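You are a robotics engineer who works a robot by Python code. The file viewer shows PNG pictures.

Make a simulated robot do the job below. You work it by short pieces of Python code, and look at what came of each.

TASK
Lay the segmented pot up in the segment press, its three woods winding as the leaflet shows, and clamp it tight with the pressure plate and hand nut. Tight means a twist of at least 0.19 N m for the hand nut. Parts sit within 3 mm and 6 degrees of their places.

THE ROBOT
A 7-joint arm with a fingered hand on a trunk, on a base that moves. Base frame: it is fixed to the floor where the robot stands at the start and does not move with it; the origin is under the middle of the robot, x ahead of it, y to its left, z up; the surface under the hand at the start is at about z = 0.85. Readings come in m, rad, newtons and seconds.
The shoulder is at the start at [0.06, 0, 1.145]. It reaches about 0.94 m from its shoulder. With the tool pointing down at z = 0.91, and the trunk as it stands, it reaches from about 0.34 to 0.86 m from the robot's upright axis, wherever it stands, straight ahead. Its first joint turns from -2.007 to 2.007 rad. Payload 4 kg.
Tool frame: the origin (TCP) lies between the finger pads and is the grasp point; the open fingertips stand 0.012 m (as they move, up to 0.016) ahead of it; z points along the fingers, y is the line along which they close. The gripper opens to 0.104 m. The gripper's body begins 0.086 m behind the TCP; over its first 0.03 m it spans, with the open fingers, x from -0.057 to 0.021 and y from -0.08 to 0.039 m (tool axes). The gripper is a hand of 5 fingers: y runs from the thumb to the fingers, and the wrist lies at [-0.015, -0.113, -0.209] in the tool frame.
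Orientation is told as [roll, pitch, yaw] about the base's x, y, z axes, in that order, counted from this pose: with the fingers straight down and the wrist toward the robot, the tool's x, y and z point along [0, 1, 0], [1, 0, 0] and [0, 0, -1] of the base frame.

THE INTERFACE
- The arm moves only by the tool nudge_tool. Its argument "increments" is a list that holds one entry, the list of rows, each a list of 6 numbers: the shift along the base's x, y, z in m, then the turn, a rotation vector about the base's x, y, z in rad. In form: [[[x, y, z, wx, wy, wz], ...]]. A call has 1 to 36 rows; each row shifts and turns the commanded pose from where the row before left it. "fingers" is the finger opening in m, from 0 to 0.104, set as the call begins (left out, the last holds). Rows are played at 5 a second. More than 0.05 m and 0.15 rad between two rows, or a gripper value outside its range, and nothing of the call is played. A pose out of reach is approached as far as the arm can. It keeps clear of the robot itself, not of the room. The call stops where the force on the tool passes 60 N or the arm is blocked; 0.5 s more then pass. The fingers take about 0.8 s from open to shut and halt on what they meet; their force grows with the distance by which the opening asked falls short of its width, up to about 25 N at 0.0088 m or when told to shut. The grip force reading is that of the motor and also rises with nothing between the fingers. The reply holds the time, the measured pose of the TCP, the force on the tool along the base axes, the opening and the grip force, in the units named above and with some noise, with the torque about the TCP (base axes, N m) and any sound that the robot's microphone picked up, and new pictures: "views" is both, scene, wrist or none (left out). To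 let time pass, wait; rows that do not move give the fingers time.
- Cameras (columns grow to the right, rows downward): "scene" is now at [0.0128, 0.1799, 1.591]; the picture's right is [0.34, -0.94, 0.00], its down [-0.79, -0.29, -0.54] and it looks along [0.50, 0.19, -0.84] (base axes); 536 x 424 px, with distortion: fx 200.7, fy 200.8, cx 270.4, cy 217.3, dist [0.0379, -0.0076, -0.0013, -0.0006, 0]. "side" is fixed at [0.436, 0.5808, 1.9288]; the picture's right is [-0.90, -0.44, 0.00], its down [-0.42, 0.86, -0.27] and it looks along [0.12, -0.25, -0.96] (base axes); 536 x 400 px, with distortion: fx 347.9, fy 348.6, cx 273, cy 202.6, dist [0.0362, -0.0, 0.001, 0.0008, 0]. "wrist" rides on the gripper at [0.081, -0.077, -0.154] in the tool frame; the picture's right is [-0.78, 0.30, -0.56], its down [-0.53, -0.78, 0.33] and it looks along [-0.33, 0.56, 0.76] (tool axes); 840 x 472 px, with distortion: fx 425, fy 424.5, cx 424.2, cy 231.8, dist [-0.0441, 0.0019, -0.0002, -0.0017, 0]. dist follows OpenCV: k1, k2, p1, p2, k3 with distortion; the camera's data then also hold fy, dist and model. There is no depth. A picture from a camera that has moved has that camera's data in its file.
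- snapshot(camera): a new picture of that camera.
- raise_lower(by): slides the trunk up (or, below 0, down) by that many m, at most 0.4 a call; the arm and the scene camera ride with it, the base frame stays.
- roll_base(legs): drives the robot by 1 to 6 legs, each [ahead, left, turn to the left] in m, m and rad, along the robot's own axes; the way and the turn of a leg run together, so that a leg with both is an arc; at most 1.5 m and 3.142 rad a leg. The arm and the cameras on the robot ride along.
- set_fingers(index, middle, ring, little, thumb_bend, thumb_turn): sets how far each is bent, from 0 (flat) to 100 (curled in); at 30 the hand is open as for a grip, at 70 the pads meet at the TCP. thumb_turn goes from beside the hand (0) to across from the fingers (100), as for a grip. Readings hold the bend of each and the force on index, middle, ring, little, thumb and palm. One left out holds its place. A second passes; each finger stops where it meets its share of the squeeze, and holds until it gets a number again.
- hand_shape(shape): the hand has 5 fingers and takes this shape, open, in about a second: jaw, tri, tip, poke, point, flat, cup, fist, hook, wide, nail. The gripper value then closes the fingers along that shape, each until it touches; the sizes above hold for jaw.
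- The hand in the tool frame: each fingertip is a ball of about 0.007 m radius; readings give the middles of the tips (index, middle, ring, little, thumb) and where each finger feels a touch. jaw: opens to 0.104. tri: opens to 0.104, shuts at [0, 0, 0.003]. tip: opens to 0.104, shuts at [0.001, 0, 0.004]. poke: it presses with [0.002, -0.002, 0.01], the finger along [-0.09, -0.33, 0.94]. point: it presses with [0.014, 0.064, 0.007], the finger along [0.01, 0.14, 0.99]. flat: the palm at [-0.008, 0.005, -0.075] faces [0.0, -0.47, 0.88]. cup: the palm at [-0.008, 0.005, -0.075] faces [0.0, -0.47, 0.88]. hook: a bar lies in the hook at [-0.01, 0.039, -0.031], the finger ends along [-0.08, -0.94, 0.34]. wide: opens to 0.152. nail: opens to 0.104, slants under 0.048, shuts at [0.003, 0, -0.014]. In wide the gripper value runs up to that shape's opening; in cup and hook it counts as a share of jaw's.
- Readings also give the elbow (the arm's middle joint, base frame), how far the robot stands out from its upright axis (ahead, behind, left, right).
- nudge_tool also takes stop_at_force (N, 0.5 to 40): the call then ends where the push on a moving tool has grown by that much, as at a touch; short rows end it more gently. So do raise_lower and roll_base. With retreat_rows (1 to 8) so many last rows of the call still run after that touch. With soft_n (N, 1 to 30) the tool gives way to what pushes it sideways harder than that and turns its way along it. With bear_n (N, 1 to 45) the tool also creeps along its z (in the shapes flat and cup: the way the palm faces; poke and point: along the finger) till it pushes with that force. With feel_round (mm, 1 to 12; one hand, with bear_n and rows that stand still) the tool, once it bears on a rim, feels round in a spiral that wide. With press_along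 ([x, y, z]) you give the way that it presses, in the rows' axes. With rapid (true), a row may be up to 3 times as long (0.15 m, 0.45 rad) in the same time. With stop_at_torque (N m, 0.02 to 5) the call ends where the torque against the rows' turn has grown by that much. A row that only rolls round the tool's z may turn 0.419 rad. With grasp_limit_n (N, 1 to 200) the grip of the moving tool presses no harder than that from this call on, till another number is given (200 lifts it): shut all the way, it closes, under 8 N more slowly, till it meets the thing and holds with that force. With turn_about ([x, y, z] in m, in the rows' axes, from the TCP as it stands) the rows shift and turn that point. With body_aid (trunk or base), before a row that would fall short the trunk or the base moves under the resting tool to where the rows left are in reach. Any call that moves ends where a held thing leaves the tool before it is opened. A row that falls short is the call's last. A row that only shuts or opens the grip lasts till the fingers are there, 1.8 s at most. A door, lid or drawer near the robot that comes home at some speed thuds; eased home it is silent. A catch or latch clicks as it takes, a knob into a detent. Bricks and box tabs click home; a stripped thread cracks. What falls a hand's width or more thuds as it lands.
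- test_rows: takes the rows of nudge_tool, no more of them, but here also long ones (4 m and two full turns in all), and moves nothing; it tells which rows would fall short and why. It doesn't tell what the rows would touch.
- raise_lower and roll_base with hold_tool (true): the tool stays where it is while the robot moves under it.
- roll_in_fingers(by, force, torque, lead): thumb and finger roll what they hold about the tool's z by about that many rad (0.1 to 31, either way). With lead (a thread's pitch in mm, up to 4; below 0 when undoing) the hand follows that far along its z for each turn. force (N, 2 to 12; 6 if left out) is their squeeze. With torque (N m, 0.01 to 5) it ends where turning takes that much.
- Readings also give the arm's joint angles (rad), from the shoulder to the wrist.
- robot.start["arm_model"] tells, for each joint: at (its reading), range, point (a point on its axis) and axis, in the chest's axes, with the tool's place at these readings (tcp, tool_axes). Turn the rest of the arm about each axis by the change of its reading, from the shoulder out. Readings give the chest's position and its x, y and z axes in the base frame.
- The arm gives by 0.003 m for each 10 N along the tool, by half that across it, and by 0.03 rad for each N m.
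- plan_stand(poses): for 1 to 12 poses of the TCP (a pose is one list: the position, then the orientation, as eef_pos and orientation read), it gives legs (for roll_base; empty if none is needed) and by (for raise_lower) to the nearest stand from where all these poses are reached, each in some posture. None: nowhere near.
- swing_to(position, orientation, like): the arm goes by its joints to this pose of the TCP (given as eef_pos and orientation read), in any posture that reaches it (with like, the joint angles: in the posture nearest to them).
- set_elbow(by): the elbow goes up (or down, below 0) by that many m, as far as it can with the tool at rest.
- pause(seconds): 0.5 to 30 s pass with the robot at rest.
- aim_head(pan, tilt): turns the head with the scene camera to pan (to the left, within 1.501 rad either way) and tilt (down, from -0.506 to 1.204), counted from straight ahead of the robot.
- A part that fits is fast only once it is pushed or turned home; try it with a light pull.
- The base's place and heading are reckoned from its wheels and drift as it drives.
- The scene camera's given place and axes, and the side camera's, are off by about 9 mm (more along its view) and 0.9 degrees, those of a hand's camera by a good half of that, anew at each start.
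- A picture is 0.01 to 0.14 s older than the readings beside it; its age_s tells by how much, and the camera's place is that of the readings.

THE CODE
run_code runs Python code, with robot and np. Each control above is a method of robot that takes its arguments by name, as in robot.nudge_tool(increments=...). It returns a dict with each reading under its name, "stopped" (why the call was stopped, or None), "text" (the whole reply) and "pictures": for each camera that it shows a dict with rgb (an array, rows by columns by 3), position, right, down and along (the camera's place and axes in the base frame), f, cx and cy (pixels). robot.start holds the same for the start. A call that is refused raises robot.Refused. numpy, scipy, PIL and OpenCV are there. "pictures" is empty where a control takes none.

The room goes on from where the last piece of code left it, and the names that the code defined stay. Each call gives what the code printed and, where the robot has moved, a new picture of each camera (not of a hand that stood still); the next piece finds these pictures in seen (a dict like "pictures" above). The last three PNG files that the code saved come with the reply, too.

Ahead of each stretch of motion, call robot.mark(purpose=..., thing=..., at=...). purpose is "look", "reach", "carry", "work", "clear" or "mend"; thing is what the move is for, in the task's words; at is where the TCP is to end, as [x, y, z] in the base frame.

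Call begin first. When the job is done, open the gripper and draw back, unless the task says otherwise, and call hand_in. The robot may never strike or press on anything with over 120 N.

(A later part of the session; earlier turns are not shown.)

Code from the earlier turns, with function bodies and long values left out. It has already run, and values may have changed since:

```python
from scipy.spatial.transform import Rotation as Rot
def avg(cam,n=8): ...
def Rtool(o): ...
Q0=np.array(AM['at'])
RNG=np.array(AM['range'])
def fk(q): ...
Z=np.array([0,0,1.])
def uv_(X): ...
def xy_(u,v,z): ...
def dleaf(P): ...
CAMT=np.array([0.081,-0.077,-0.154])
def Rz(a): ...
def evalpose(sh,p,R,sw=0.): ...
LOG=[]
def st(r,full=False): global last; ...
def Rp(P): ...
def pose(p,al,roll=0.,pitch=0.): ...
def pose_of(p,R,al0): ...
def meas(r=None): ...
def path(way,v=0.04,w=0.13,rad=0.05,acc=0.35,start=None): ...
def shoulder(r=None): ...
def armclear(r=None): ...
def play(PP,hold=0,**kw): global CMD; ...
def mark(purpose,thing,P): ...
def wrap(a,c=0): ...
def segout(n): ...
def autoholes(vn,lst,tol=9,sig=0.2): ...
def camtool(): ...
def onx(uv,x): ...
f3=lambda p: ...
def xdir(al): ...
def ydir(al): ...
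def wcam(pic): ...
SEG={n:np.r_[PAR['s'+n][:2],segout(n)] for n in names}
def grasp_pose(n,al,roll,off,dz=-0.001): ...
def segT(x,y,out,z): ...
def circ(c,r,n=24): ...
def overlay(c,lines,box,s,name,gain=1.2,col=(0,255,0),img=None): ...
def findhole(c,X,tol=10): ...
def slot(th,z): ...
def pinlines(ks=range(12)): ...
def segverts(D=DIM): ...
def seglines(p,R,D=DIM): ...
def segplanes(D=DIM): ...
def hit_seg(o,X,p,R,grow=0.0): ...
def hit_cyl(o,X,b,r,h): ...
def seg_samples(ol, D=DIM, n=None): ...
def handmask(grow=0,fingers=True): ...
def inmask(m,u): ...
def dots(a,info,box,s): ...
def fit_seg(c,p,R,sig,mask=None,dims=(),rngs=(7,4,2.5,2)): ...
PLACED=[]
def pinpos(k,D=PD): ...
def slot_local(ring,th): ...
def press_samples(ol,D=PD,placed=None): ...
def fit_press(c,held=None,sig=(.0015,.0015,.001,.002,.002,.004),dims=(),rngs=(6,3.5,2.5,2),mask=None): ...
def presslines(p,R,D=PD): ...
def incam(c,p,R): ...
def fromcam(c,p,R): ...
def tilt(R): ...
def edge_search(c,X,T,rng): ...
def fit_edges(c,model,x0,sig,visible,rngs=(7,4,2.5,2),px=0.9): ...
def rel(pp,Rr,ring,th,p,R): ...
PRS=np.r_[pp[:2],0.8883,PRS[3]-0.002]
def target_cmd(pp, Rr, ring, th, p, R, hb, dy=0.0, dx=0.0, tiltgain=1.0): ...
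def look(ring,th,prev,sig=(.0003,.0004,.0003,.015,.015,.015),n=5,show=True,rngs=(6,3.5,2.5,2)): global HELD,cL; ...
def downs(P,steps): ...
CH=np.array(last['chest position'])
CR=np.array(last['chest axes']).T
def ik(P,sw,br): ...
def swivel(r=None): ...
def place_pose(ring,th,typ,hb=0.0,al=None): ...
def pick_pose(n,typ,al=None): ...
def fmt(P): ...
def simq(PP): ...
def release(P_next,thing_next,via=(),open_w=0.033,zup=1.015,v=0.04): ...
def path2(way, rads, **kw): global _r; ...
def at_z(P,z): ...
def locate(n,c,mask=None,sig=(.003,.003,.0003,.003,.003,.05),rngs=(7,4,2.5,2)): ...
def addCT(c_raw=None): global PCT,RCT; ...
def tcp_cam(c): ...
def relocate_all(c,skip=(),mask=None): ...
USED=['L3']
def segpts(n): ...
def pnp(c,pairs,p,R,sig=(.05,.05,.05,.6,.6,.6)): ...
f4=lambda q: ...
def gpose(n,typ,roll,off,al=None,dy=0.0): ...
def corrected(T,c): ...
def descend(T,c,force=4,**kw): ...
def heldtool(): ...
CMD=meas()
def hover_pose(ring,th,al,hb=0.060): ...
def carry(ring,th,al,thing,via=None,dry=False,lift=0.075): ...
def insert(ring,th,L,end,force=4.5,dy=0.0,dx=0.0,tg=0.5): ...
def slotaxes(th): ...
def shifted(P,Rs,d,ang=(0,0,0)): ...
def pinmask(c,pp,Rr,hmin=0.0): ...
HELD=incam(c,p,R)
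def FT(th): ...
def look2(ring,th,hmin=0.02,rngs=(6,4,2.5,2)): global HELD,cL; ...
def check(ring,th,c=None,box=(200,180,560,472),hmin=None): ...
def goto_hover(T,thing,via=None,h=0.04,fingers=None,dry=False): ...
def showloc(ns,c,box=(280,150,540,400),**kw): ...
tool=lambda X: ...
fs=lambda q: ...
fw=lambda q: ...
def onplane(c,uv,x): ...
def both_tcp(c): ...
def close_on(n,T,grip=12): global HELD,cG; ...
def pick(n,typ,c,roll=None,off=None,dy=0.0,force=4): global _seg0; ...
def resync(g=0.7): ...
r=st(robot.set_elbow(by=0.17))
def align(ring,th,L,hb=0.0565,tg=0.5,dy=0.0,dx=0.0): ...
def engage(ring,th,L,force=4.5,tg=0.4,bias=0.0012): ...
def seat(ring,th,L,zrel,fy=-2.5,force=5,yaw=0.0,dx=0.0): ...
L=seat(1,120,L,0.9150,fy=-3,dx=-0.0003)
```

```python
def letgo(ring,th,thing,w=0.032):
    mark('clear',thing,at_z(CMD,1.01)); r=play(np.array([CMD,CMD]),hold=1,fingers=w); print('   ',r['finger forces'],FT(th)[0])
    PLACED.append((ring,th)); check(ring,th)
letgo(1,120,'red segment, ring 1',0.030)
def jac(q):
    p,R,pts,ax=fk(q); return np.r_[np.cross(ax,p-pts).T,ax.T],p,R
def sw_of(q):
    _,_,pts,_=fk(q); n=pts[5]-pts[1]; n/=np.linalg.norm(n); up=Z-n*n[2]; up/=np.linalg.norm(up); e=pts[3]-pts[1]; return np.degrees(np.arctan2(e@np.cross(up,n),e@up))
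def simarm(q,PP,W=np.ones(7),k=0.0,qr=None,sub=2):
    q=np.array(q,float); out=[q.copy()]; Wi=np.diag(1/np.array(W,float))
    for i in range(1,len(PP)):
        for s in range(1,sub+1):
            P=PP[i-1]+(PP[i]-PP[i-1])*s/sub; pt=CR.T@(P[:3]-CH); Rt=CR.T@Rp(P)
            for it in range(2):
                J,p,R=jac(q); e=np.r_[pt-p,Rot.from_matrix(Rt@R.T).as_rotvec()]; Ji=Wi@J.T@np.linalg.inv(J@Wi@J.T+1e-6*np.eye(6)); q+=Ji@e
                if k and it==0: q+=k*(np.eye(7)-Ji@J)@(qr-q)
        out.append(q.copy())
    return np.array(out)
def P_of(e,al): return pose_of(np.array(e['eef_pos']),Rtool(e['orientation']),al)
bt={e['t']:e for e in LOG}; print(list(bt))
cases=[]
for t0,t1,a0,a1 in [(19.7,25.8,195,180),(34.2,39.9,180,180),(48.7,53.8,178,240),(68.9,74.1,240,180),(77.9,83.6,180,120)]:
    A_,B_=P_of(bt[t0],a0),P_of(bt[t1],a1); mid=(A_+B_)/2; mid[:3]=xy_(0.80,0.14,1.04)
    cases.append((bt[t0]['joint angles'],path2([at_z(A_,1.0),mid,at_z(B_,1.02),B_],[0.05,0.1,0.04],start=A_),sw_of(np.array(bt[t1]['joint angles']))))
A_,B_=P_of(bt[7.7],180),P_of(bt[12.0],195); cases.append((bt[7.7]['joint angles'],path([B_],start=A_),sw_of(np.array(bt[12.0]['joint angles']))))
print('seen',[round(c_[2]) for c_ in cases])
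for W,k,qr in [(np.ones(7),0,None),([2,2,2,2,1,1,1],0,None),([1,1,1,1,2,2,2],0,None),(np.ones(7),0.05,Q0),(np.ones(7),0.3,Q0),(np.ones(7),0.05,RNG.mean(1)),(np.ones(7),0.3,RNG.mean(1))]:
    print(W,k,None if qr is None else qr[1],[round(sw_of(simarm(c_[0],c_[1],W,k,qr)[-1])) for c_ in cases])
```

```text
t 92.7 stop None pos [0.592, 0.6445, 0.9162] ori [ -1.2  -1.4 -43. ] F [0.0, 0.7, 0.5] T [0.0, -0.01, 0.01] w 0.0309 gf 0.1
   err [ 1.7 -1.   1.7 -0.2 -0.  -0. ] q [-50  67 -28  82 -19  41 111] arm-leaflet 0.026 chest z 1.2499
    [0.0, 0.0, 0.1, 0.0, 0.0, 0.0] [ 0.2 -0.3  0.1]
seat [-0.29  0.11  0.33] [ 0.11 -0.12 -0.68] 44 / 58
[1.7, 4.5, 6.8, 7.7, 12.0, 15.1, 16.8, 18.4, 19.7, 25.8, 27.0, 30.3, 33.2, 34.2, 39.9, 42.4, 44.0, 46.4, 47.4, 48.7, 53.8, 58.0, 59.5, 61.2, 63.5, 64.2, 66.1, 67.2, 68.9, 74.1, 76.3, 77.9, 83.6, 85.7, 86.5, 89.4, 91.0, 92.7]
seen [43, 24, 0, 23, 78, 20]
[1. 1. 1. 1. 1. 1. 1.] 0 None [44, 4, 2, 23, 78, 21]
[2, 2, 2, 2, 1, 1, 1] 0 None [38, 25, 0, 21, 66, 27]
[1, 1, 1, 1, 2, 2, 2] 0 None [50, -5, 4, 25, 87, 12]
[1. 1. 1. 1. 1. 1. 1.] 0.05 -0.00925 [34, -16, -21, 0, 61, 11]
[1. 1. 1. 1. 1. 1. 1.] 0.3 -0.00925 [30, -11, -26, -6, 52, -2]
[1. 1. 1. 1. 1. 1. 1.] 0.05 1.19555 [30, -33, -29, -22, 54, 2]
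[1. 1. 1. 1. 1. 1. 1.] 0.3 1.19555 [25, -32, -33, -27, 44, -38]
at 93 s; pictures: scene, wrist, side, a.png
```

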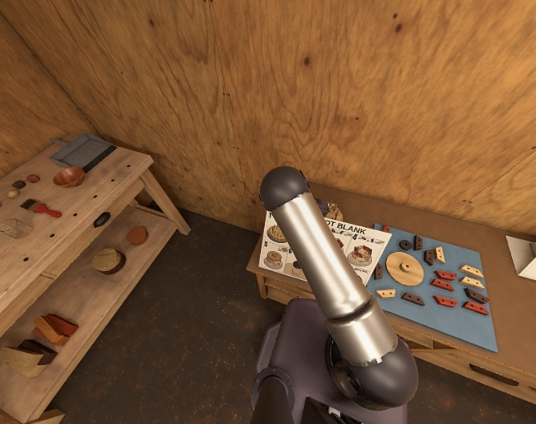

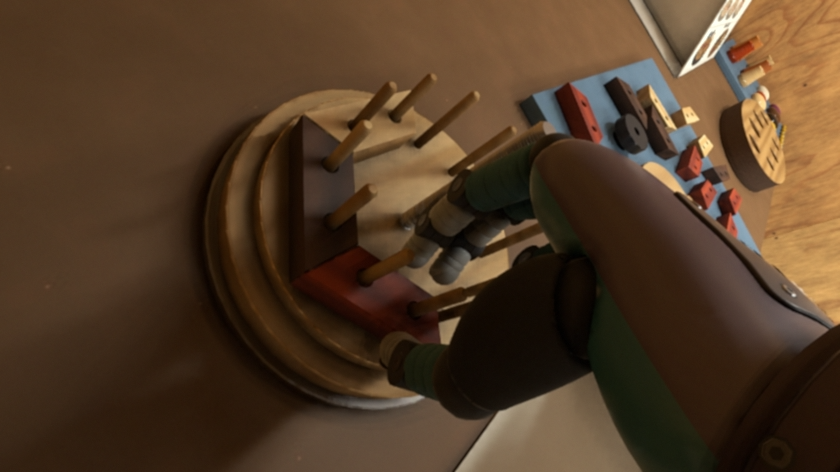

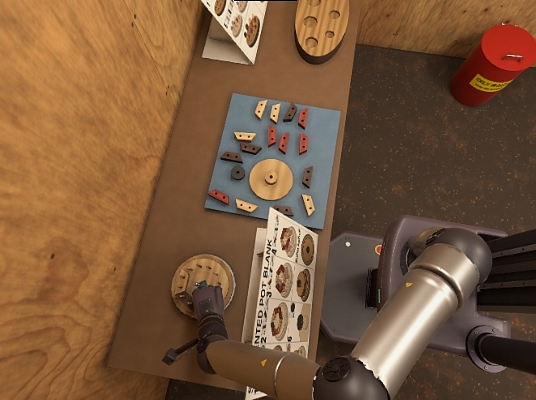

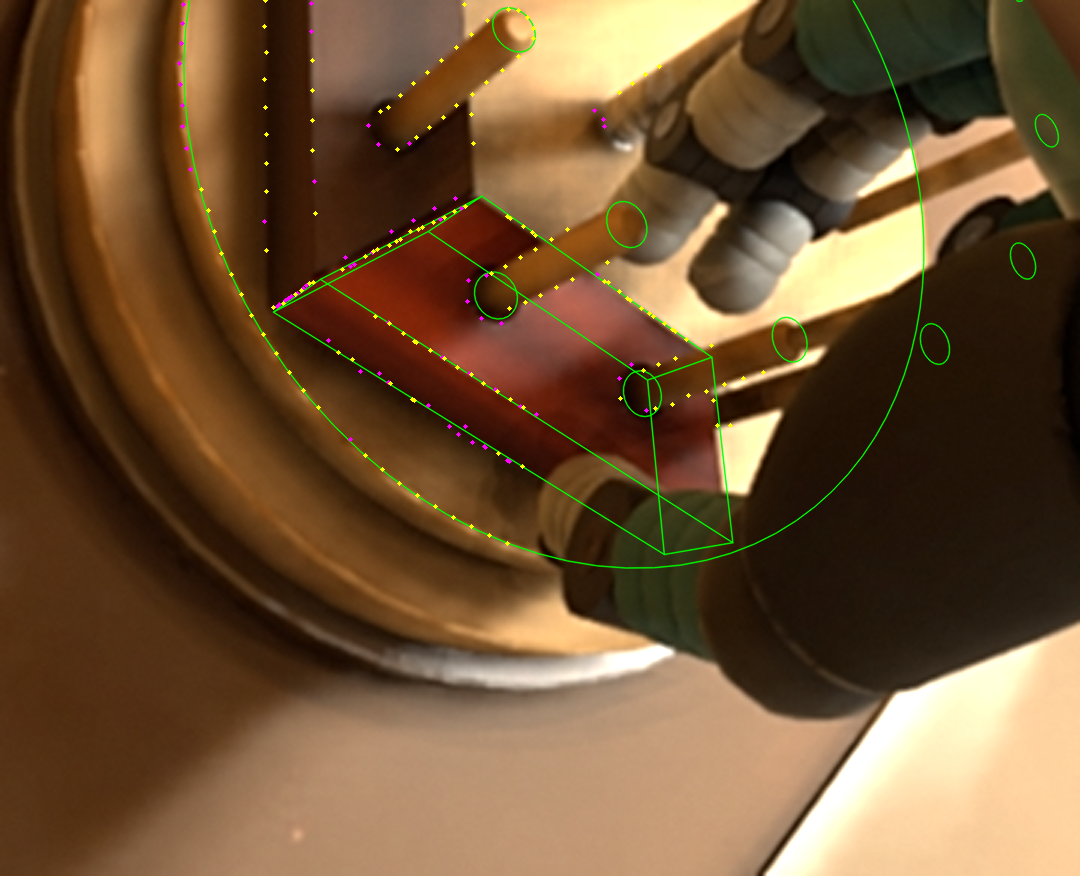

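```python
def qclear(q):
    p,R,pts,ax=fk(q); W_=lambda X:CH+np.atleast_2d(X)@CR.T; e,w=pts[3],pts[5]; t=np.linspace(0,1,14)[:,None]
    hand=np.array([[0,0.05,-0.03],[-0.01,0.03,-0.08],[-0.045,0.02,-0.07],[0.005,-0.04,-0.055],[0.012,0.025,-0.08],[0,0,0],[0.03,0,0.008],[-0.03,0,0.008]])
    return min(dleaf(W_(e+(w-e)*t)).min()-0.04,dleaf(W_(w+(p+R@[-0.015,-0.02,-0.09]-w)*t)).min()-0.037,dleaf(W_(p+R@CAMT)).min()-0.025,dleaf(W_(p+hand@R.T)).min()-0.014)
def report(Q):
    mg=np.degrees(np.minimum(Q-RNG[:,0],RNG[:,1]-Q)).min(0); cl=[qclear(q) for q in Q]
    return 'sw %4d wrist %s | clear %3d (end %3d) | margin %3d (j%d) | min j6 %3d | max dq %2d'%(sw_of(Q[-1]),np.round(np.degrees(Q[-1,4:])).astype(int),min(cl)*1e3,cl[-1]*1e3,mg.min(),mg.argmin()+1,np.degrees(np.abs(Q[:,5]).min()),np.degrees(np.abs(np.diff(Q,axis=0)).max()))
def path_to_mat(start,T,h=0.04,side=False):
    Hd=at_z(T,T[2]+h); A_=at_z(start,1.045); top=at_z(Hd,max(0.99,Hd[2]+0.04)); t=uv_(T[:3])
    if side: top[:3]=xy_(t[0]+0.03,0.07,0.95)
    mid=(A_+top)/2; mid[:3]=xy_(0.80 if t[1]<0.1 or side else max(t[0],0.76),0.15 if t[1]<0.1 or side else 0.27,1.045)
    if side: mid[:3]=xy_(0.78,0.10,1.045)
    f=np.linalg.norm(mid[:2]-A_[:2])/(np.linalg.norm(mid[:2]-A_[:2])+np.linalg.norm(mid[:2]-top[:2])); mid[3:]=A_[3:]+(top[3:]-A_[3:])*f
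    return path2([A_,mid,top,Hd],[(0.035,0.06),0.1,(0.06,0.04)],acc=0.25,start=start)
def path_to_press(start,Hv,side=False):
    t=uv_(start[:3]); A_=at_z(start,start[2]+0.095); top=at_z(Hv,1.035); pre=[]; rad=[(0.05,0.06)]
    if side: pre=[at_z(start,0.93)]; A_[:3]=xy_(t[0]+0.03,0.07,0.955); rad=[(0.02,0.03),0.05]
    mid=(A_+top)/2; mid[:3]=xy_(0.80 if t[1]<0.1 or side else max(t[0],0.76),0.16 if t[1]<0.1 or side else 0.27,1.04)
    if side: mid[:3]=xy_(0.78,0.10,1.04)
    f=np.linalg.norm(mid[:2]-A_[:2])/(np.linalg.norm(mid[:2]-A_[:2])+np.linalg.norm(mid[:2]-top[:2])); mid[3:]=A_[3:]+(top[3:]-A_[3:])*f
    return path2(pre+[A_,mid,top,Hv],rad+[0.1,(0.05,0.025)],acc=0.25,start=start)
def gp(n,typ,al,roll=None,off=None):
    roll=(10 if typ=='TI' else 0) if roll is None else roll; off=(0.005 if typ=='TI' else -0.008) if off is None else off
    return gpose(n,typ,roll,off,al=al)
def pp_(ring,th,typ,al,hb,roll=None,off=None):
    roll=(10 if typ=='TI' else 0) if roll is None else roll; off=(0.005 if typ=='TI' else -0.008) if off is None else off
    ps,Rs=slot_local(ring,th); a=wrap(th+(180 if typ=='TI' else 0),al)
    return pose(PRS[:3]+Rz(PRS[3])@(ps*[1,1,0])+Z*(hb+0.0155)+xdir(a)*off,a,roll)
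def simseq(seq,q=None,P=None):
    q=np.array(last['joint angles']) if q is None else q; P=CMD if P is None else P
    for it in seq:
        n,typ,a1,rg,th,a2=it[:6]; kw=it[6] if len(it)>6 else {}
        T=gp(n,typ,a1,**kw); PP=path_to_mat(P,T,side=n in('D5',)); n1=len(PP); PP=np.vstack([PP,T]); Q=simarm(q,PP); print(n,'pick a%4d'%T[3],n1,report(Q)); q=Q[-1]
        Hv=pp_(rg,th,typ,a2,0.060,**kw); E=pp_(rg,th,typ,a2,max(0.018*(rg-1),0.009),**kw); PP=path_to_press(T,Hv,side=n in('D5',)); n1=len(PP); PP=np.vstack([PP,path([E],v=0.012,start=Hv)]); Q=simarm(q,PP); print('   ',rg,'%3d a%4d'%(th,E[3]),n1,report(Q)); q=Q[-1]; P=E
    return q,P
CH=np.array(last['chest position'])
SEQ=[('L5','TI',82,1,180,0),('D3','TI',86,1,240,60),('R2','TO',179,1,300,300),
('D5','TI',274,2,90,270),('R6','TI',253,2,150,330),('L6','TI',205,2,30,210),('R3','TI',186,2,330,150),('D6','TO',179,2,270,270),('L4','TI',96,2,210,30),
('L1','TO',173,3,240,240,dict(roll=-8,off=-0.005)),('D2','TI',166,3,300,120),('R5','TI',190,3,0,180),('L2','TO',180,3,60,60,dict(roll=-8,off=-0.005)),('D4','TI',269,3,120,300),('R4','TI',359,3,180,360)]
_=simseq(SEQ)
```

```text
L5 pick a  81 17 sw   29 wrist [ -7  48 104] | clear  26 (end  58) | margin  58 (j6) | min j6  40 | max dq  5
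    1 180 a   0 19 sw   25 wrist [ 37  93 172] | clear  58 (end 103) | margin   0 (j7) | min j6  47 | max dq  9
D3 pick a  85 21 sw   33 wrist [-8 43 85] | clear  74 (end  78) | margin   0 (j7) | min j6  42 | max dq  9
    1 240 a  60 19 sw   28 wrist [  8  87 128] | clear  78 (end  94) | margin  21 (j6) | min j6  42 | max dq  5
R2 pick a 179 25 sw  -71 wrist [-60  34 -43] | clear  94 (end 293) | margin   9 (j1) | min j6   2 | max dq 25
    1 300 a 300 24 sw  -85 wrist [ -53   86 -105] | clear  32 (end  32) | margin   9 (j1) | min j6  34 | max dq  6
D5 pick a 273 21 sw  -86 wrist [-65  62 -95] | clear  20 (end  28) | margin  22 (j6) | min j6  61 | max dq  7
    2  90 a 270 22 sw  -79 wrist [-65  42 -58] | clear  21 (end  35) | margin  23 (j1) | min j6  41 | max dq  7
R6 pick a 252 17 sw  -85 wrist [-60  53 -82] | clear  35 (end 113) | margin  48 (j1) | min j6  41 | max dq  4
    2 150 a 330 18 sw  -88 wrist [ -56   86 -119] | clear  27 (end  27) | margin  23 (j6) | min j6  53 | max dq  4
L6 pick a 205 25 sw  -71 wrist [-136   26   14] | clear -13 (end  37) | margin   2 (j1) | min j6  13 | max dq 23
    2  30 a 210 20 sw  -72 wrist [-124   45   48] | clear -14 (end  40) | margin   2 (j1) | min j6  23 | max dq  7
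R3 pick a 186 24 sw  -71 wrist [-101   25  -10] | clear  40 (end 181) | margin   1 (j1) | min j6  24 | max dq  6
    2 330 a 150 22 sw  -74 wrist [-123   82   95] | clear  36 (end  50) | margin   2 (j1) | min j6  24 | max dq 14
D6 pick a 179 22 sw  -75 wrist [-117   29   16] | clear  38 (end 123) | margin  -2 (j1) | min j6  29 | max dq 10
    2 270 a 270 21 sw  -92 wrist [-64  65 -69] | clear  39 (end  39) | margin  -2 (j1) | min j6  29 | max dq  9
L4 pick a  95 31 sw  -54 wrist [-105   73  102] | clear  39 (end 148) | margin  38 (j6) | min j6  37 | max dq 11
    2 210 a  30 20 sw  -70 wrist [-64 108 184] | clear  65 (end  65) | margin -14 (j7) | min j6  72 | max dq  9
L1 pick a 172 28 sw  -88 wrist [-67  46 -33] | clear  65 (end 314) | margin -14 (j7) | min j6  36 | max dq 22
    3 240 a 240 22 sw  -87 wrist [-71  49 -29] | clear  34 (end  34) | margin  30 (j1) | min j6  46 | max dq  5
D2 pick a 165 23 sw  -67 wrist [-105   26   14] | clear  34 (end 247) | margin  15 (j1) | min j6  26 | max dq  4
    3 300 a 120 23 sw  -71 wrist [-110   96  114] | clear  74 (end  74) | margin  13 (j6) | min j6  26 | max dq 13
R5 pick a 190 21 sw  -74 wrist [-90  28 -18] | clear  73 (end 182) | margin  13 (j6) | min j6  28 | max dq 18
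    3   0 a 180 22 sw  -68 wrist [-124   63   76] | clear  56 (end  61) | margin  18 (j1) | min j6  28 | max dq 10
L2 pick a 179 24 sw  -93 wrist [-70  52 -41] | clear  61 (end 310) | margin  23 (j1) | min j6  42 | max dq  8
    3  60 a  60 25 sw  -74 wrist [-95 111 166] | clear  60 (end  60) | margin  -2 (j6) | min j6  36 | max dq 23
D4 pick a 268 36 sw  -96 wrist [ -63   84 -117] | clear  60 (end 220) | margin  -1 (j6) | min j6  42 | max dq 16
    3 120 a 300 20 sw  -95 wrist [-65  70 -88] | clear  18 (end  18) | margin  27 (j6) | min j6  70 | max dq  4
R4 pick a 359 23 sw  -79 wrist [ -87  111 -198] | clear  18 (end 236) | margin -26 (j7) | min j6  70 | max dq  9
    3 180 a 360 22 sw  -93 wrist [ -67  107 -143] | clear  30 (end  30) | margin -26 (j7) | min j6 107 | max dq  6
at 93 s; pictures: none, as the robot has not moved
```

```python
def frac(A_,mid,top): return np.linalg.norm(mid[:2]-A_[:2])/(np.linalg.norm(mid[:2]-A_[:2])+np.linalg.norm(mid[:2]-top[:2]))
def path_to_mat(start,T,h=0.04,side=False,f=None,dr=0,dp=0):
    Hd=at_z(T,T[2]+h); A_=at_z(start,1.045); top=at_z(Hd,max(0.99,Hd[2]+0.04)); t=uv_(T[:3])
    if side: top[:3]=xy_(t[0]+0.03,0.07,0.95)
    mid=(A_+top)/2; mid[:3]=xy_(0.78,0.10,1.045) if side else (xy_(0.80 if t[0]>0.6 else 0.76,0.13,1.045) if t[1]<0.1 else xy_(max(t[0],0.76),0.27,1.045))
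    if t[1]>=0.1 and t[0]<0.55: mid[:3]=xy_(0.76,0.08,1.045); top[:3]=xy_(t[0]+0.02,0.04,0.98)
    f=frac(A_,mid,top) if f is None else f; mid[3:]=A_[3:]+(top[3:]-A_[3:])*f+[0,dr,dp]
    return path2([A_,mid,top,Hd],[(0.035,0.06),0.1,(0.06,0.04)],acc=0.25,start=start)
def path_to_press(start,Hv,side=False,f=None,dr=0,dp=0):
    t=uv_(start[:3]); A_=at_z(start,start[2]+0.095); top=at_z(Hv,1.035); pre=[]; rad=[(0.05,0.06)]; near=t[1]>=0.1 and t[0]<0.55
    if side or near: pre=[at_z(start,0.93)]; A_[:3]=xy_(t[0]+0.03,0.07 if side else 0.04,0.955 if side else 0.98); rad=[(0.02,0.03),0.05]
    mid=(A_+top)/2; mid[:3]=xy_(0.78,0.10 if side else 0.08,1.04) if side or near else (xy_(0.80 if t[0]>0.6 else 0.76,0.14,1.04) if t[1]<0.1 else xy_(max(t[0],0.76),0.27,1.04))
    f=frac(A_,mid,top) if f is None else f; mid[3:]=A_[3:]+(top[3:]-A_[3:])*f+[0,dr,dp]
    return path2(pre+[A_,mid,top,Hv],rad+[0.1,(0.05,0.025)],acc=0.25,start=start)
def plan(fun,start,T,E,q,swt=15,verbose=True,wide=False,**kw):
    best=None
    cands=[(None,0,0)]+[(f,0,0) for f in (0.1,0.3,0.7,0.9)]+[(f,dr,dp) for f in (0.2,0.5,0.8) for dr,dp in ((12,0),(-12,0),(0,12),(0,-12))+(((22,0),(-22,0),(0,22),(0,-22)) if wide else ())]
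    for f,dr,dp in cands:
        PP=fun(start,T,f=f,dr=dr,dp=dp,**kw)
        if len(PP)>37: continue
        Q=simarm(q,np.vstack([PP,path([E],v=0.015,start=PP[-1])[1:]]),sub=1)
        mg=np.degrees(np.minimum(Q-RNG[:,0],RNG[:,1]-Q)).min(); cl=min(qclear(x) for x in Q); sw=sw_of(Q[-1]); dq=np.degrees(np.abs(np.diff(Q,axis=0)).max())
        cost=max(0,abs(sw-swt)-15)+6*max(0,6-mg)+4000*max(0,0.03-cl)+2*max(0,dq-13)+(abs(dr)+abs(dp))*0.5+len(PP)*0.7
        if best is None or cost<best[0]: best=(cost,PP,Q,(f,dr,dp),cl,mg)
    if verbose: print('plan',best[3],len(best[1]),report(best[2]))
    return best
def goto_pick(n,typ,al,thing,swt=15,h=0.04,fingers=0.034,dry=False,wide=False,**kw):
    global CH
    resync(); CH=np.array(last['chest position']); T=gp(n,typ,al,**kw)
    b=plan(path_to_mat,CMD,T,T,np.array(last['joint angles']),swt,side=n=='D5',h=h,wide=wide); s=simq(b[1]); print(s)
    if dry or not s.startswith('every') or b[4]<0.012: return None
    mark('reach',thing,T); r=play(b[1],**({} if fingers is None else {'fingers':fingers})); print('    swivel',round(swivel()))
    c=wcam(avg('wrist',5)); showloc([n],c); return c
c=goto_pick('L5','TI',82,'light segment, ring 1',swt=35,fingers=None)
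```

```text
plan (None, 0, 0) 17 sw   29 wrist [ -7  48 104] | clear  26 (end  58) | margin  58 (j6) | min j6  40 | max dq  4
every row is in reach
t 96.4 stop None pos [0.6353, 0.3466, 0.9244] ori [ -9.9  -0.2 -83.3] F [-0.6, 0.6, -0.3] T [0.02, 0.02, 0.01] w 0.0316 gf 0.0
   err [-0.8 -0.9  0.9 -0.5 -0.1 -0.2] q [-19  66 -32  84  -8  51 103] arm-leaflet 0.078 chest z 1.2458
    swivel 29
L5 moved [-1.7 -1.3 -0.3] 85 / 98 OK
at 96 s; pictures: scene, wrist, side, a.png
```

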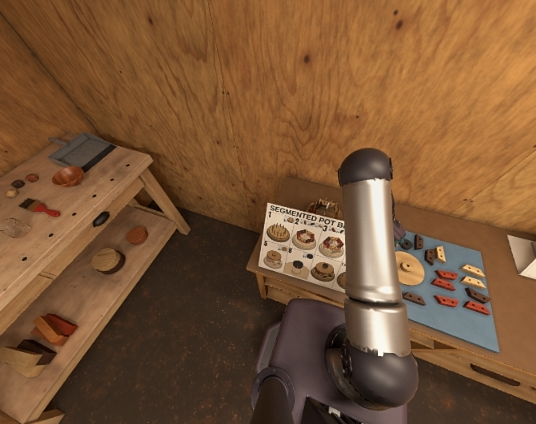

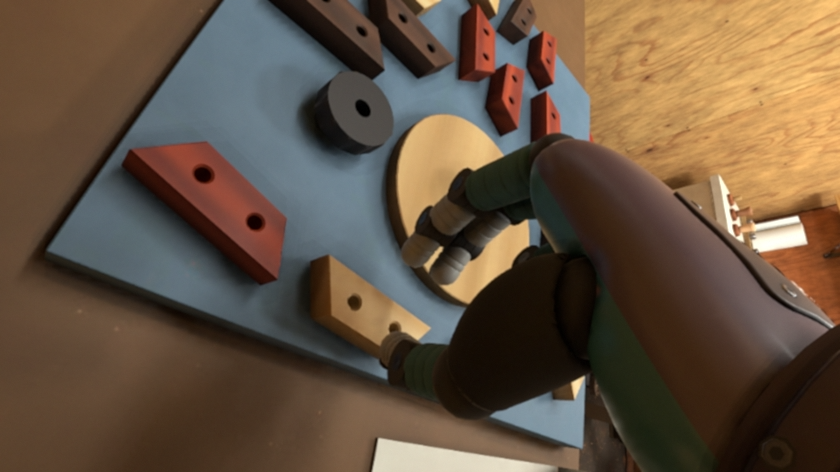

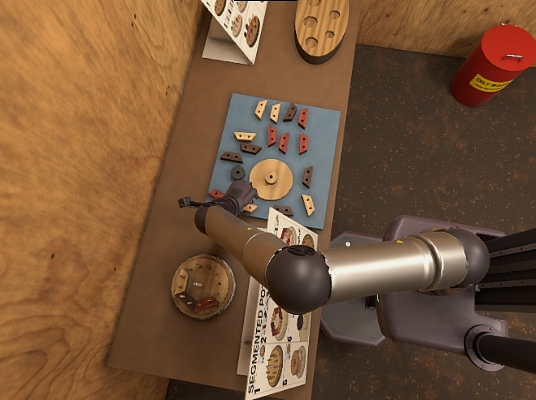

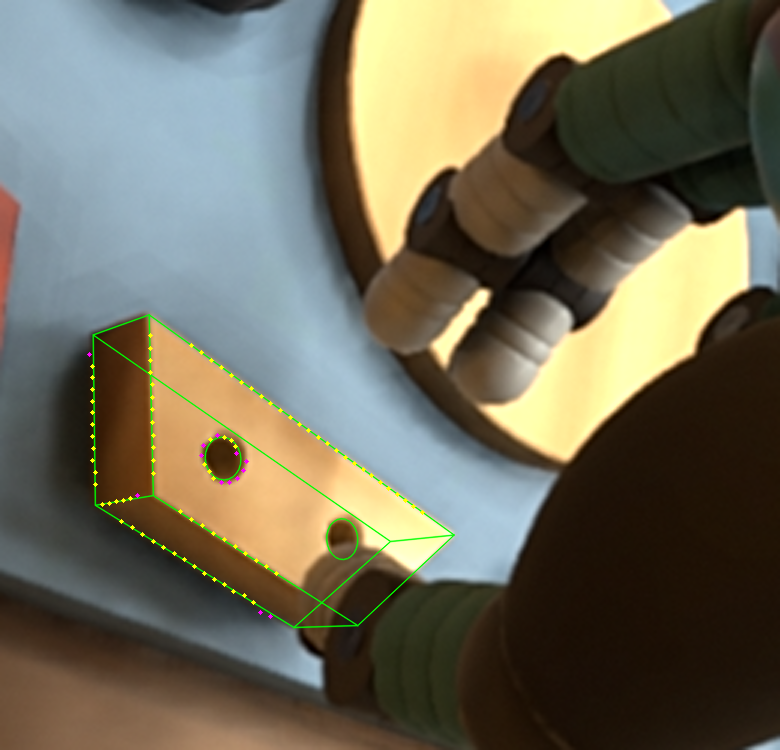

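```python
cNut=c; relocate_all(c,skip=('L5',))
def pick(n,typ,c,roll=None,off=None,dy=0.0,force=4,w=None):
    global _seg0
    roll=(10 if typ=='TI' else 0) if roll is None else roll; off=(0.005 if typ=='TI' else -0.008) if off is None else off
    T=gpose(n,typ,roll,off,dy=dy); _seg0=SEG[n].copy()
    r=descend(T,c,force,**({} if w is None else {'fingers':w}))
    if r['stopped']: print(r.get('touch')); return False
    ok=close_on(n,T)
    if ok: USED.append(n)
    return ok
def carry(ring,th,al,thing,swt=15,side=False,dry=False,wide=False,hb=0.060):
    global CH
    resync(); CH=np.array(last['chest position']); Hv=hover_pose(ring,th,al,hb); Hv[2]-=0.001; E=at_z(Hv,Hv[2]-hb+max(0.018*(ring-1),0.009))
    b=plan(path_to_press,CMD,Hv,E,np.array(last['joint angles']),swt,side=side,wide=wide); s=simq(b[1]); print(s)
    if dry or not s.startswith('every') or b[4]<0.012: return None
    mark('carry',thing,E); r=play(b[1]); print('   ',r['finger forces'],'swivel',round(swivel()))
    L=look(ring,th,HELD,sig=(.0006,.001,.0007,.03,.02,.025)); print('   ',heldtool()); return L
ok=pick('L5','TI',c,w=0.035)
if ok: L=carry(1,180,0,'light segment, ring 1',swt=35,dry=True)
```

```text
R6 moved [-0.7 -1.   0.2] 90 / 133 OK
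t 98.8 stop None pos [0.6342, 0.347, 0.8838] ori [ -9.9  -0.2 -83.2] F [0.4, -0.3, -1.1] T [0.01, 0.0, -0.02] w 0.0353 gf 0.0
   err [ 0.5  0.9  2.2 -0.  -0.1 -0.2] q [-19  71 -31  82  -7  48 105] arm-leaflet 0.056 chest z 1.2458
    [0.1, 0.0, 0.1, 0.0, 0.1, 0.0]
L5 moved [0.9 0.1 0.7] 46 / 59 OK
   off target [-0.4 -1.2 -0.3]
t 99.9 stop None pos [0.6326, 0.3462, 0.8829] ori [ -9.9  -0.2 -83.2] F [0.1, -0.5, 0.7] T [0.01, 0.0, 0.0] w 0.0227 gf 12.0
   err [-1.1  1.4  1.3 -0.  -0.1 -0.2] q [-19  71 -31  82  -7  48 105] arm-leaflet 0.054 chest z 1.2458
    [3.3, 1.9, 0.1, 0.0, 5.2, 0.0]
   in hand [ 1.5 -0.8  0.4 -0.1 -0.   1.2] 74 / 84 (array([-5.4, -0.4, -2.7]), array([-180. ,   -9.9,  178.1]))
plan (0.3, 0, 0) 19 sw   26 wrist [ 39  93 173] | clear  55 (end 101) | margin  -1 (j7) | min j6  47 | max dq  9
every row is in reach
at 100 s; pictures: scene, wrist, side, a.png
```

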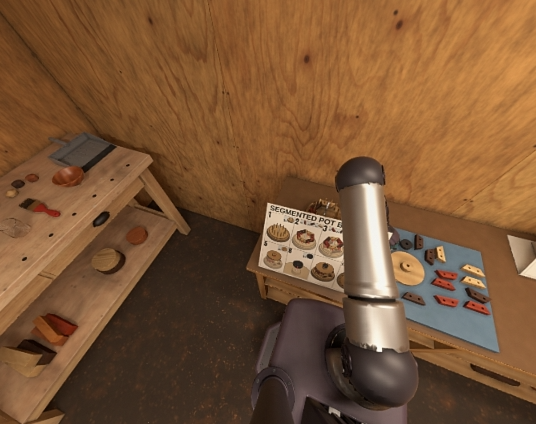

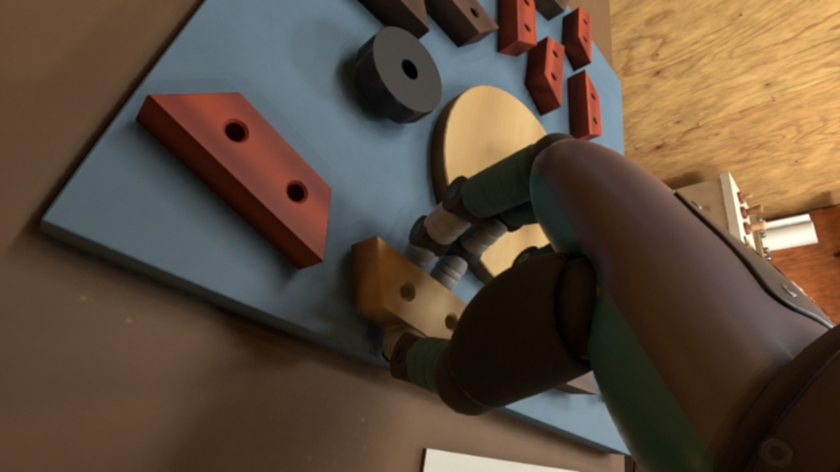

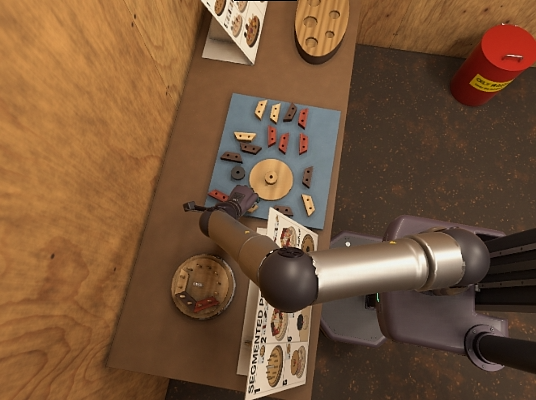

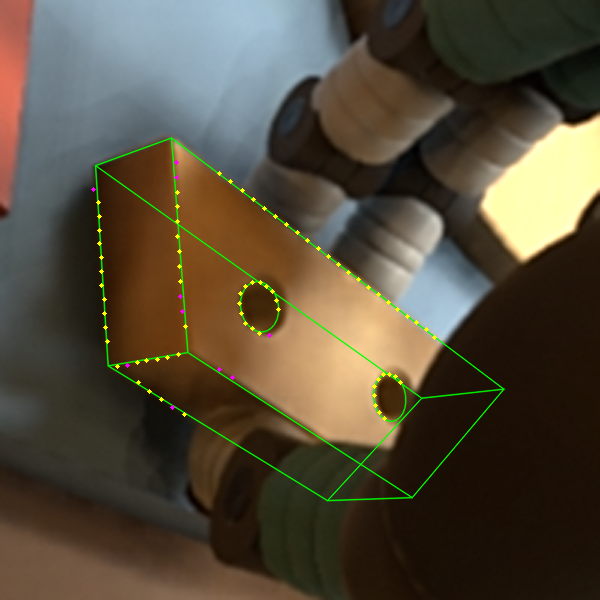

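```python
L=carry(1,180,0,'light segment, ring 1',swt=35)
```

```text
plan (0.3, 0, 0) 19 sw   26 wrist [ 39  93 173] | clear  55 (end 101) | margin  -1 (j7) | min j6  47 | max dq  9
every row is in reach
t 104.1 stop None pos [0.5897, 0.5959, 0.9621] ori [  -9.5   -0.5 -166.4] F [-0.8, 0.3, -0.3] T [0.01, 0.0, 0.01] w 0.021 gf 11.7
   err [ 1.8 -0.8  0.4 -0.  -0.4 -0.2] q [-24  73 -31  56  41  98 172] arm-leaflet 0.133 chest z 1.2456
    [6.1, 4.2, 0.1, 0.0, 10.5, 0.0] swivel 30
held [-0.2 -0.   0.1 -1.5 -1.3  0. ] 84 / 86 | press [-0.36 -1.77 -0.67  0.03 -0.06 -0.01] 188 / 239 | off [-1.8  -2.69 58.7 ] ang [-1.28 -1.08  0.03]
    (array([-5. , -0.3, -2.9]), array([178.6,  -8.6, 178.1]))
at 104 s; pictures: scene, wrist, side, a.png
```

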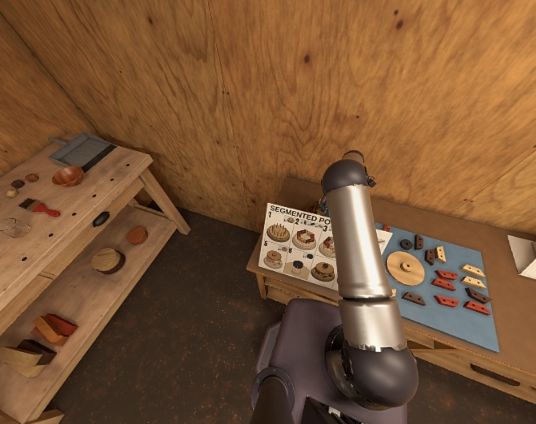

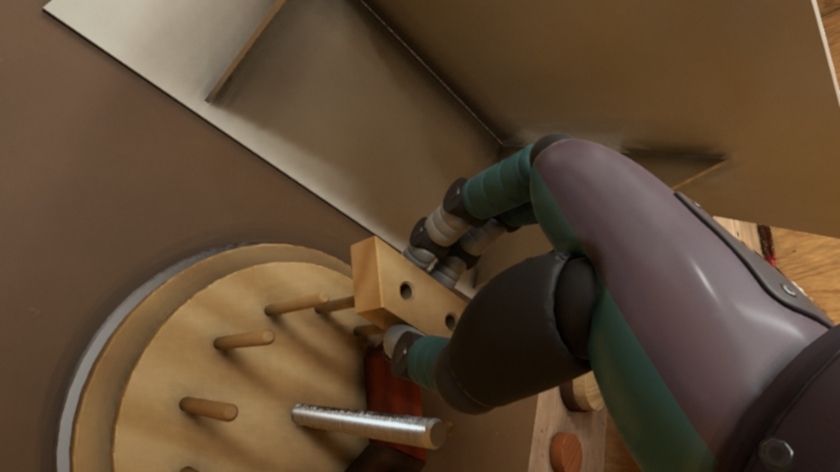

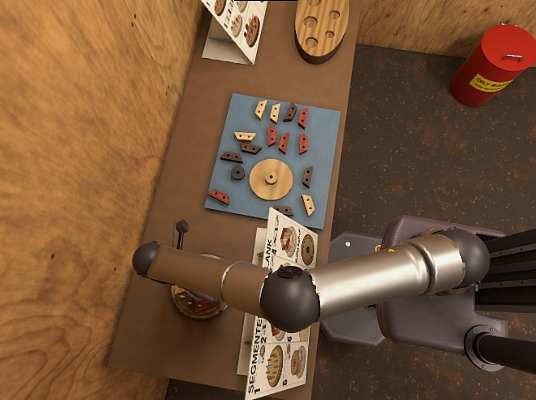

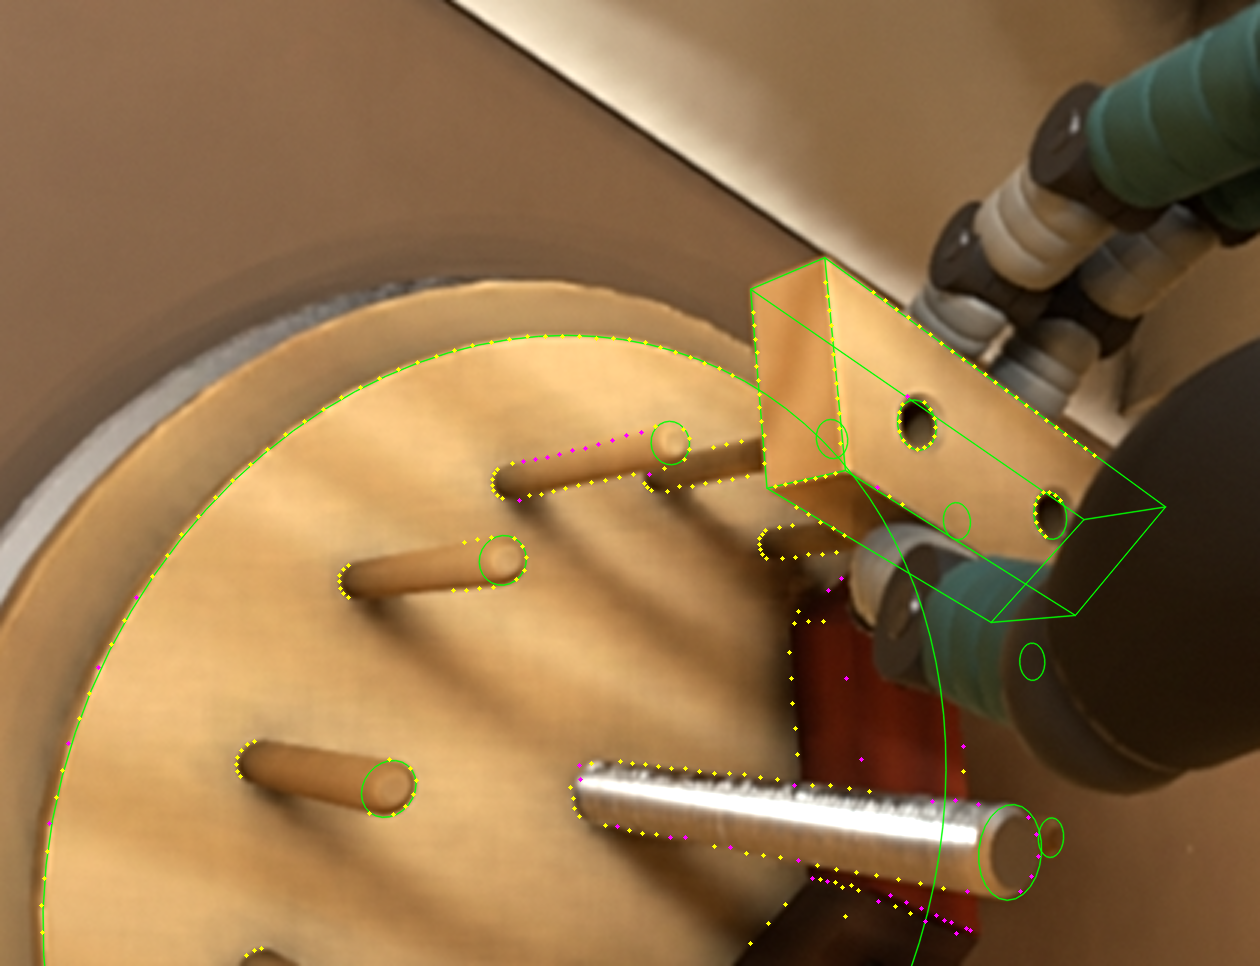

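```python
def place(ring,th,L,typ,thing,zrel=None):
    if np.linalg.norm(L[4][:2])>2.0 or abs(L[5][2])>2: L=align(ring,th,L)
    if np.linalg.norm(L[4][:2])>2.2: print('not aligned'); return L,False
    L=engage(ring,th,L)
    if last['stopped'] or L[4][2]>18*ring+10 or np.linalg.norm(L[4][:2])>1.8: print('not engaged'); return L,False
    hrel=({'TI':0.0085,'TO':0.0125}[typ] if ring==1 else 0.018*(ring-1)+0.002)
    zrel=meas()[2]-(L[4][2]*1e-3-hrel)
    if ring==1: zrel=max(zrel,{'TI':0.9105,'TO':0.915}[typ])
    L=seat(ring,th,L,zrel)
    if last['stopped'] or L[4][2]>18*ring-2.5: print('not past the edge'); return L,False
    letgo(ring,th,thing,0.032 if typ=='TI' else 0.030); return L,True
L,ok=place(1,180,L,'TI','light segment, ring 1')
```

```text
corr [-2.9  1.2 -2.2 -0.1 -0.6 -0.6]
t 104.9 stop None pos [0.5849, 0.5995, 0.9599] ori [  -9.4   -1.  -166.4] F [0.1, -0.4, -0.2] T [0.0, 0.02, 0.0] w 0.021 gf 11.6
   err [-0.   1.5  0.4  0.1  0.1 -0.1] q [-24  73 -31  56  41  98 172] arm-leaflet 0.129 chest z 1.2456
held [ 0.  -0.   0.  -0.2 -0.3 -0.2] 84 / 87 | press [-1.46 -2.33  0.03 -0.05  0.02 -0.12] 184 / 241 | off [ 0.79  0.1  55.98] ang [-0.93 -1.05 -0.03]
   corr [ 0.4 -0.6 -0.8 -0.  -0.4 -0.4]
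t 107.6 stop None pos [0.5846, 0.5976, 0.9275] ori [  -8.7   -1.3 -166.4] F [0.5, 1.0, 0.4] T [0.03, 0.02, 0.01] w 0.0212 gf 12.8
   err [ 0.5  0.6 -0.1  0.  -0.2 -0. ] q [-24  77 -32  54  42  96 172] arm-leaflet 0.106 chest z 1.2446
   F,T (array([ 0.6, -0.6,  0.3]), array([ 0.01, -0.03,  0.01])) [6.1, 4.5, 0.1, 0.1, 11.2, 0.0] swivel 31
held [-0.  -0.2  0.4 -0.2 -0.1 -0.5] 45 / 45 | off [ 0.11  0.42 24.35] ang [-0.85 -0.5  -0.63]
   side step [0.2 0.8 0. ]
t 109.5 stop None pos [0.583, 0.5976, 0.9124] ori [  -8.7   -1.3 -166.4] F [1.6, 1.6, 1.5] T [0.01, 0.0, 0.01] w 0.0212 gf 11.9
   err [-0.3  0.6  0.7  0.  -0.2 -0. ] q [-24  79 -31  53  42  95 172] arm-leaflet 0.097 chest z 1.2446
   F,T (array([ 1.1, -2. ,  1.5]), array([-0.  , -0.01,  0.01])) [5.5, 4.0, 0.0, 0.1, 11.3, 0.1]
held [-0.2 -0.4  0.  -0.2 -0.4  0.2] 38 / 39 | off [0.32 0.47 9.39] ang [-1.13 -0.83 -0.34]
t 111.2 stop None pos [0.5825, 0.5974, 0.9121] ori [  -8.7   -1.3 -166.6] F [-0.1, -0.6, 0.4] T [0.01, 0.01, 0.0] w 0.0331 gf 0.0
   err [-0.8  0.4  0.4 -0.1 -0.2 -0. ] q [-24  79 -31  53  42  95 172] arm-leaflet 0.097 chest z 1.2446
    [0.0, 0.0, 0.1, 0.0, 0.1, 0.1] [ 0.6 -0.4  0.5]
seat [ 0.25 -0.15  0.36] [ 0.01 -0.12  0.65] 39 / 41
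at 111 s; pictures: scene, wrist, side, a.png
```

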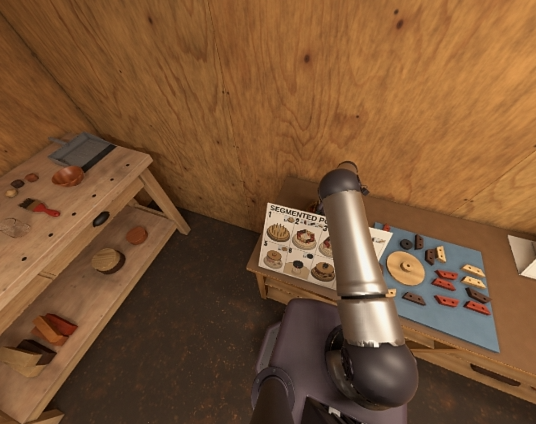

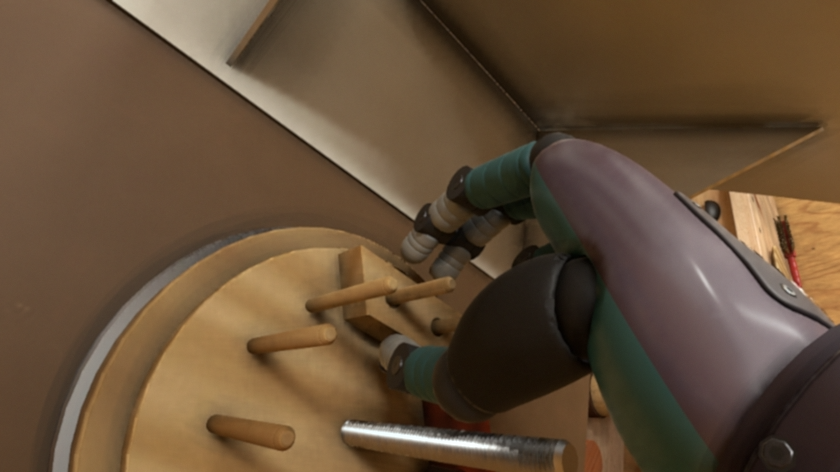

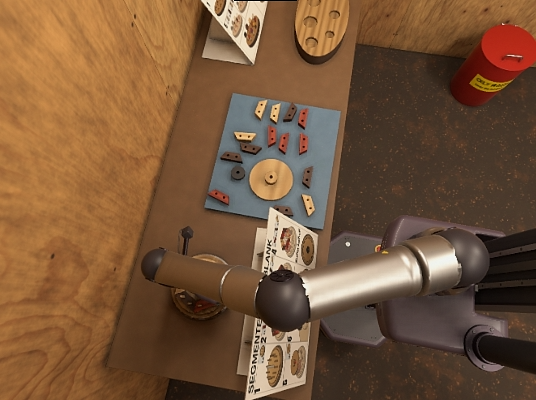

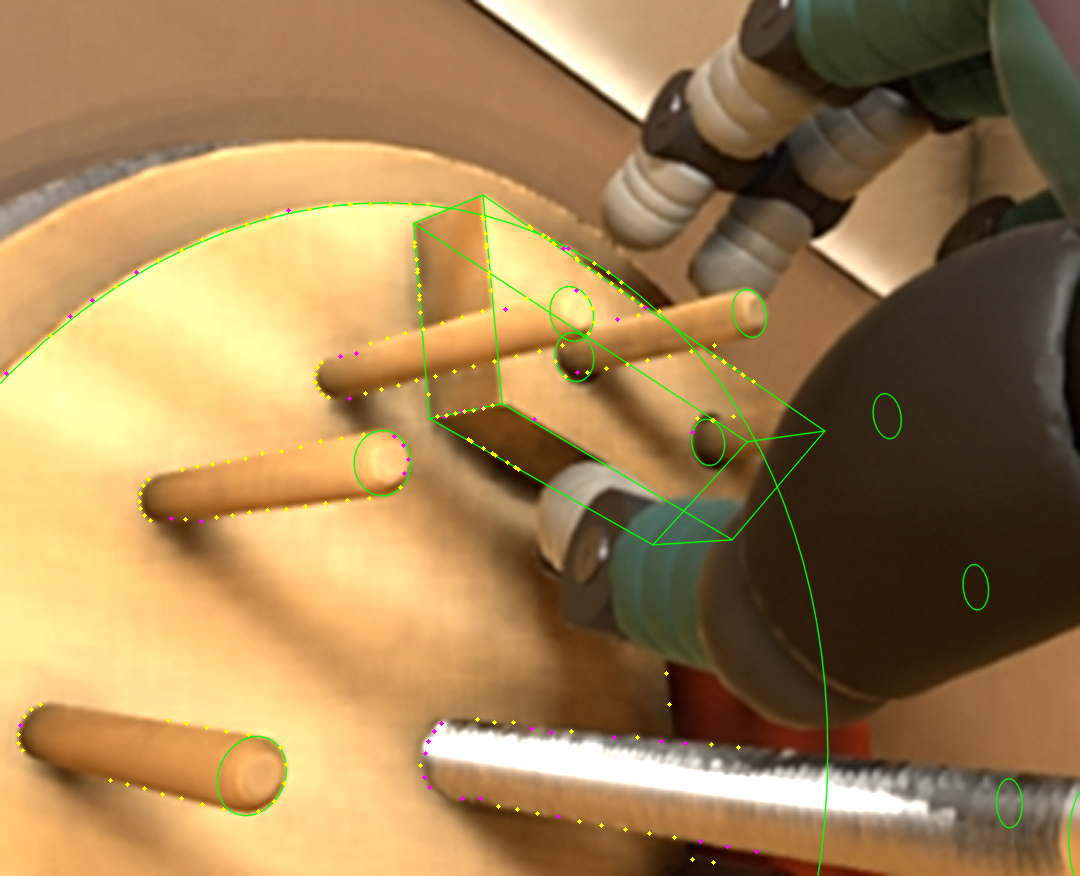

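```python
c=goto_pick('D3','TI',86,'dark segment, ring 1',swt=25,fingers=None,roll=0,off=0.003)
if c is not None:
    showloc(['D3','L4','D4'],c,box=(150,100,540,400)); print(segpts('D3'),segpts('L4'),segpts('D4'))
```

```text
plan (None, 0, 0) 21 sw   37 wrist [-2 28 86] | clear  64 (end  64) | margin   0 (j7) | min j6  28 | max dq 10
every row is in reach
t 116.2 stop None pos [0.7104, 0.1636, 0.921] ori [  0.   -0.1 -79. ] F [-0.1, -0.4, 0.0] T [0.01, 0.0, 0.0] w 0.0329 gf 0.2
   err [-1.4 -3.1 -1.7 -0.2 -0.  -0.1] q [ -1  70 -39  79  -1  30  84] arm-leaflet 0.088 chest z 1.2439
    swivel 38
D3 moved [-1.6 -1.8  0.2] 73 / 88 OK
D3 moved [ 0. -0.  0.] 72 / 88 OK
L4 moved [-1.8 -1.8 -0.2] 98 / 116 OK
D4 moved [-1.4 -1.6 -0.3] 103 / 128 OK
[[ 0.7617 -0.0461]
 [ 0.6874 -0.0409]
 [ 0.7035 -0.0171]
 [ 0.7491 -0.0203]] [[ 0.7877 -0.0783]
 [ 0.7136 -0.0852]
 [ 0.7255 -0.0591]
 [ 0.7711 -0.0549]] [[ 0.7391  0.021 ]
 [ 0.8135  0.0189]
 [ 0.7985 -0.0056]
 [ 0.7527 -0.0043]]
at 116 s; pictures: scene, wrist, side, a.png
```

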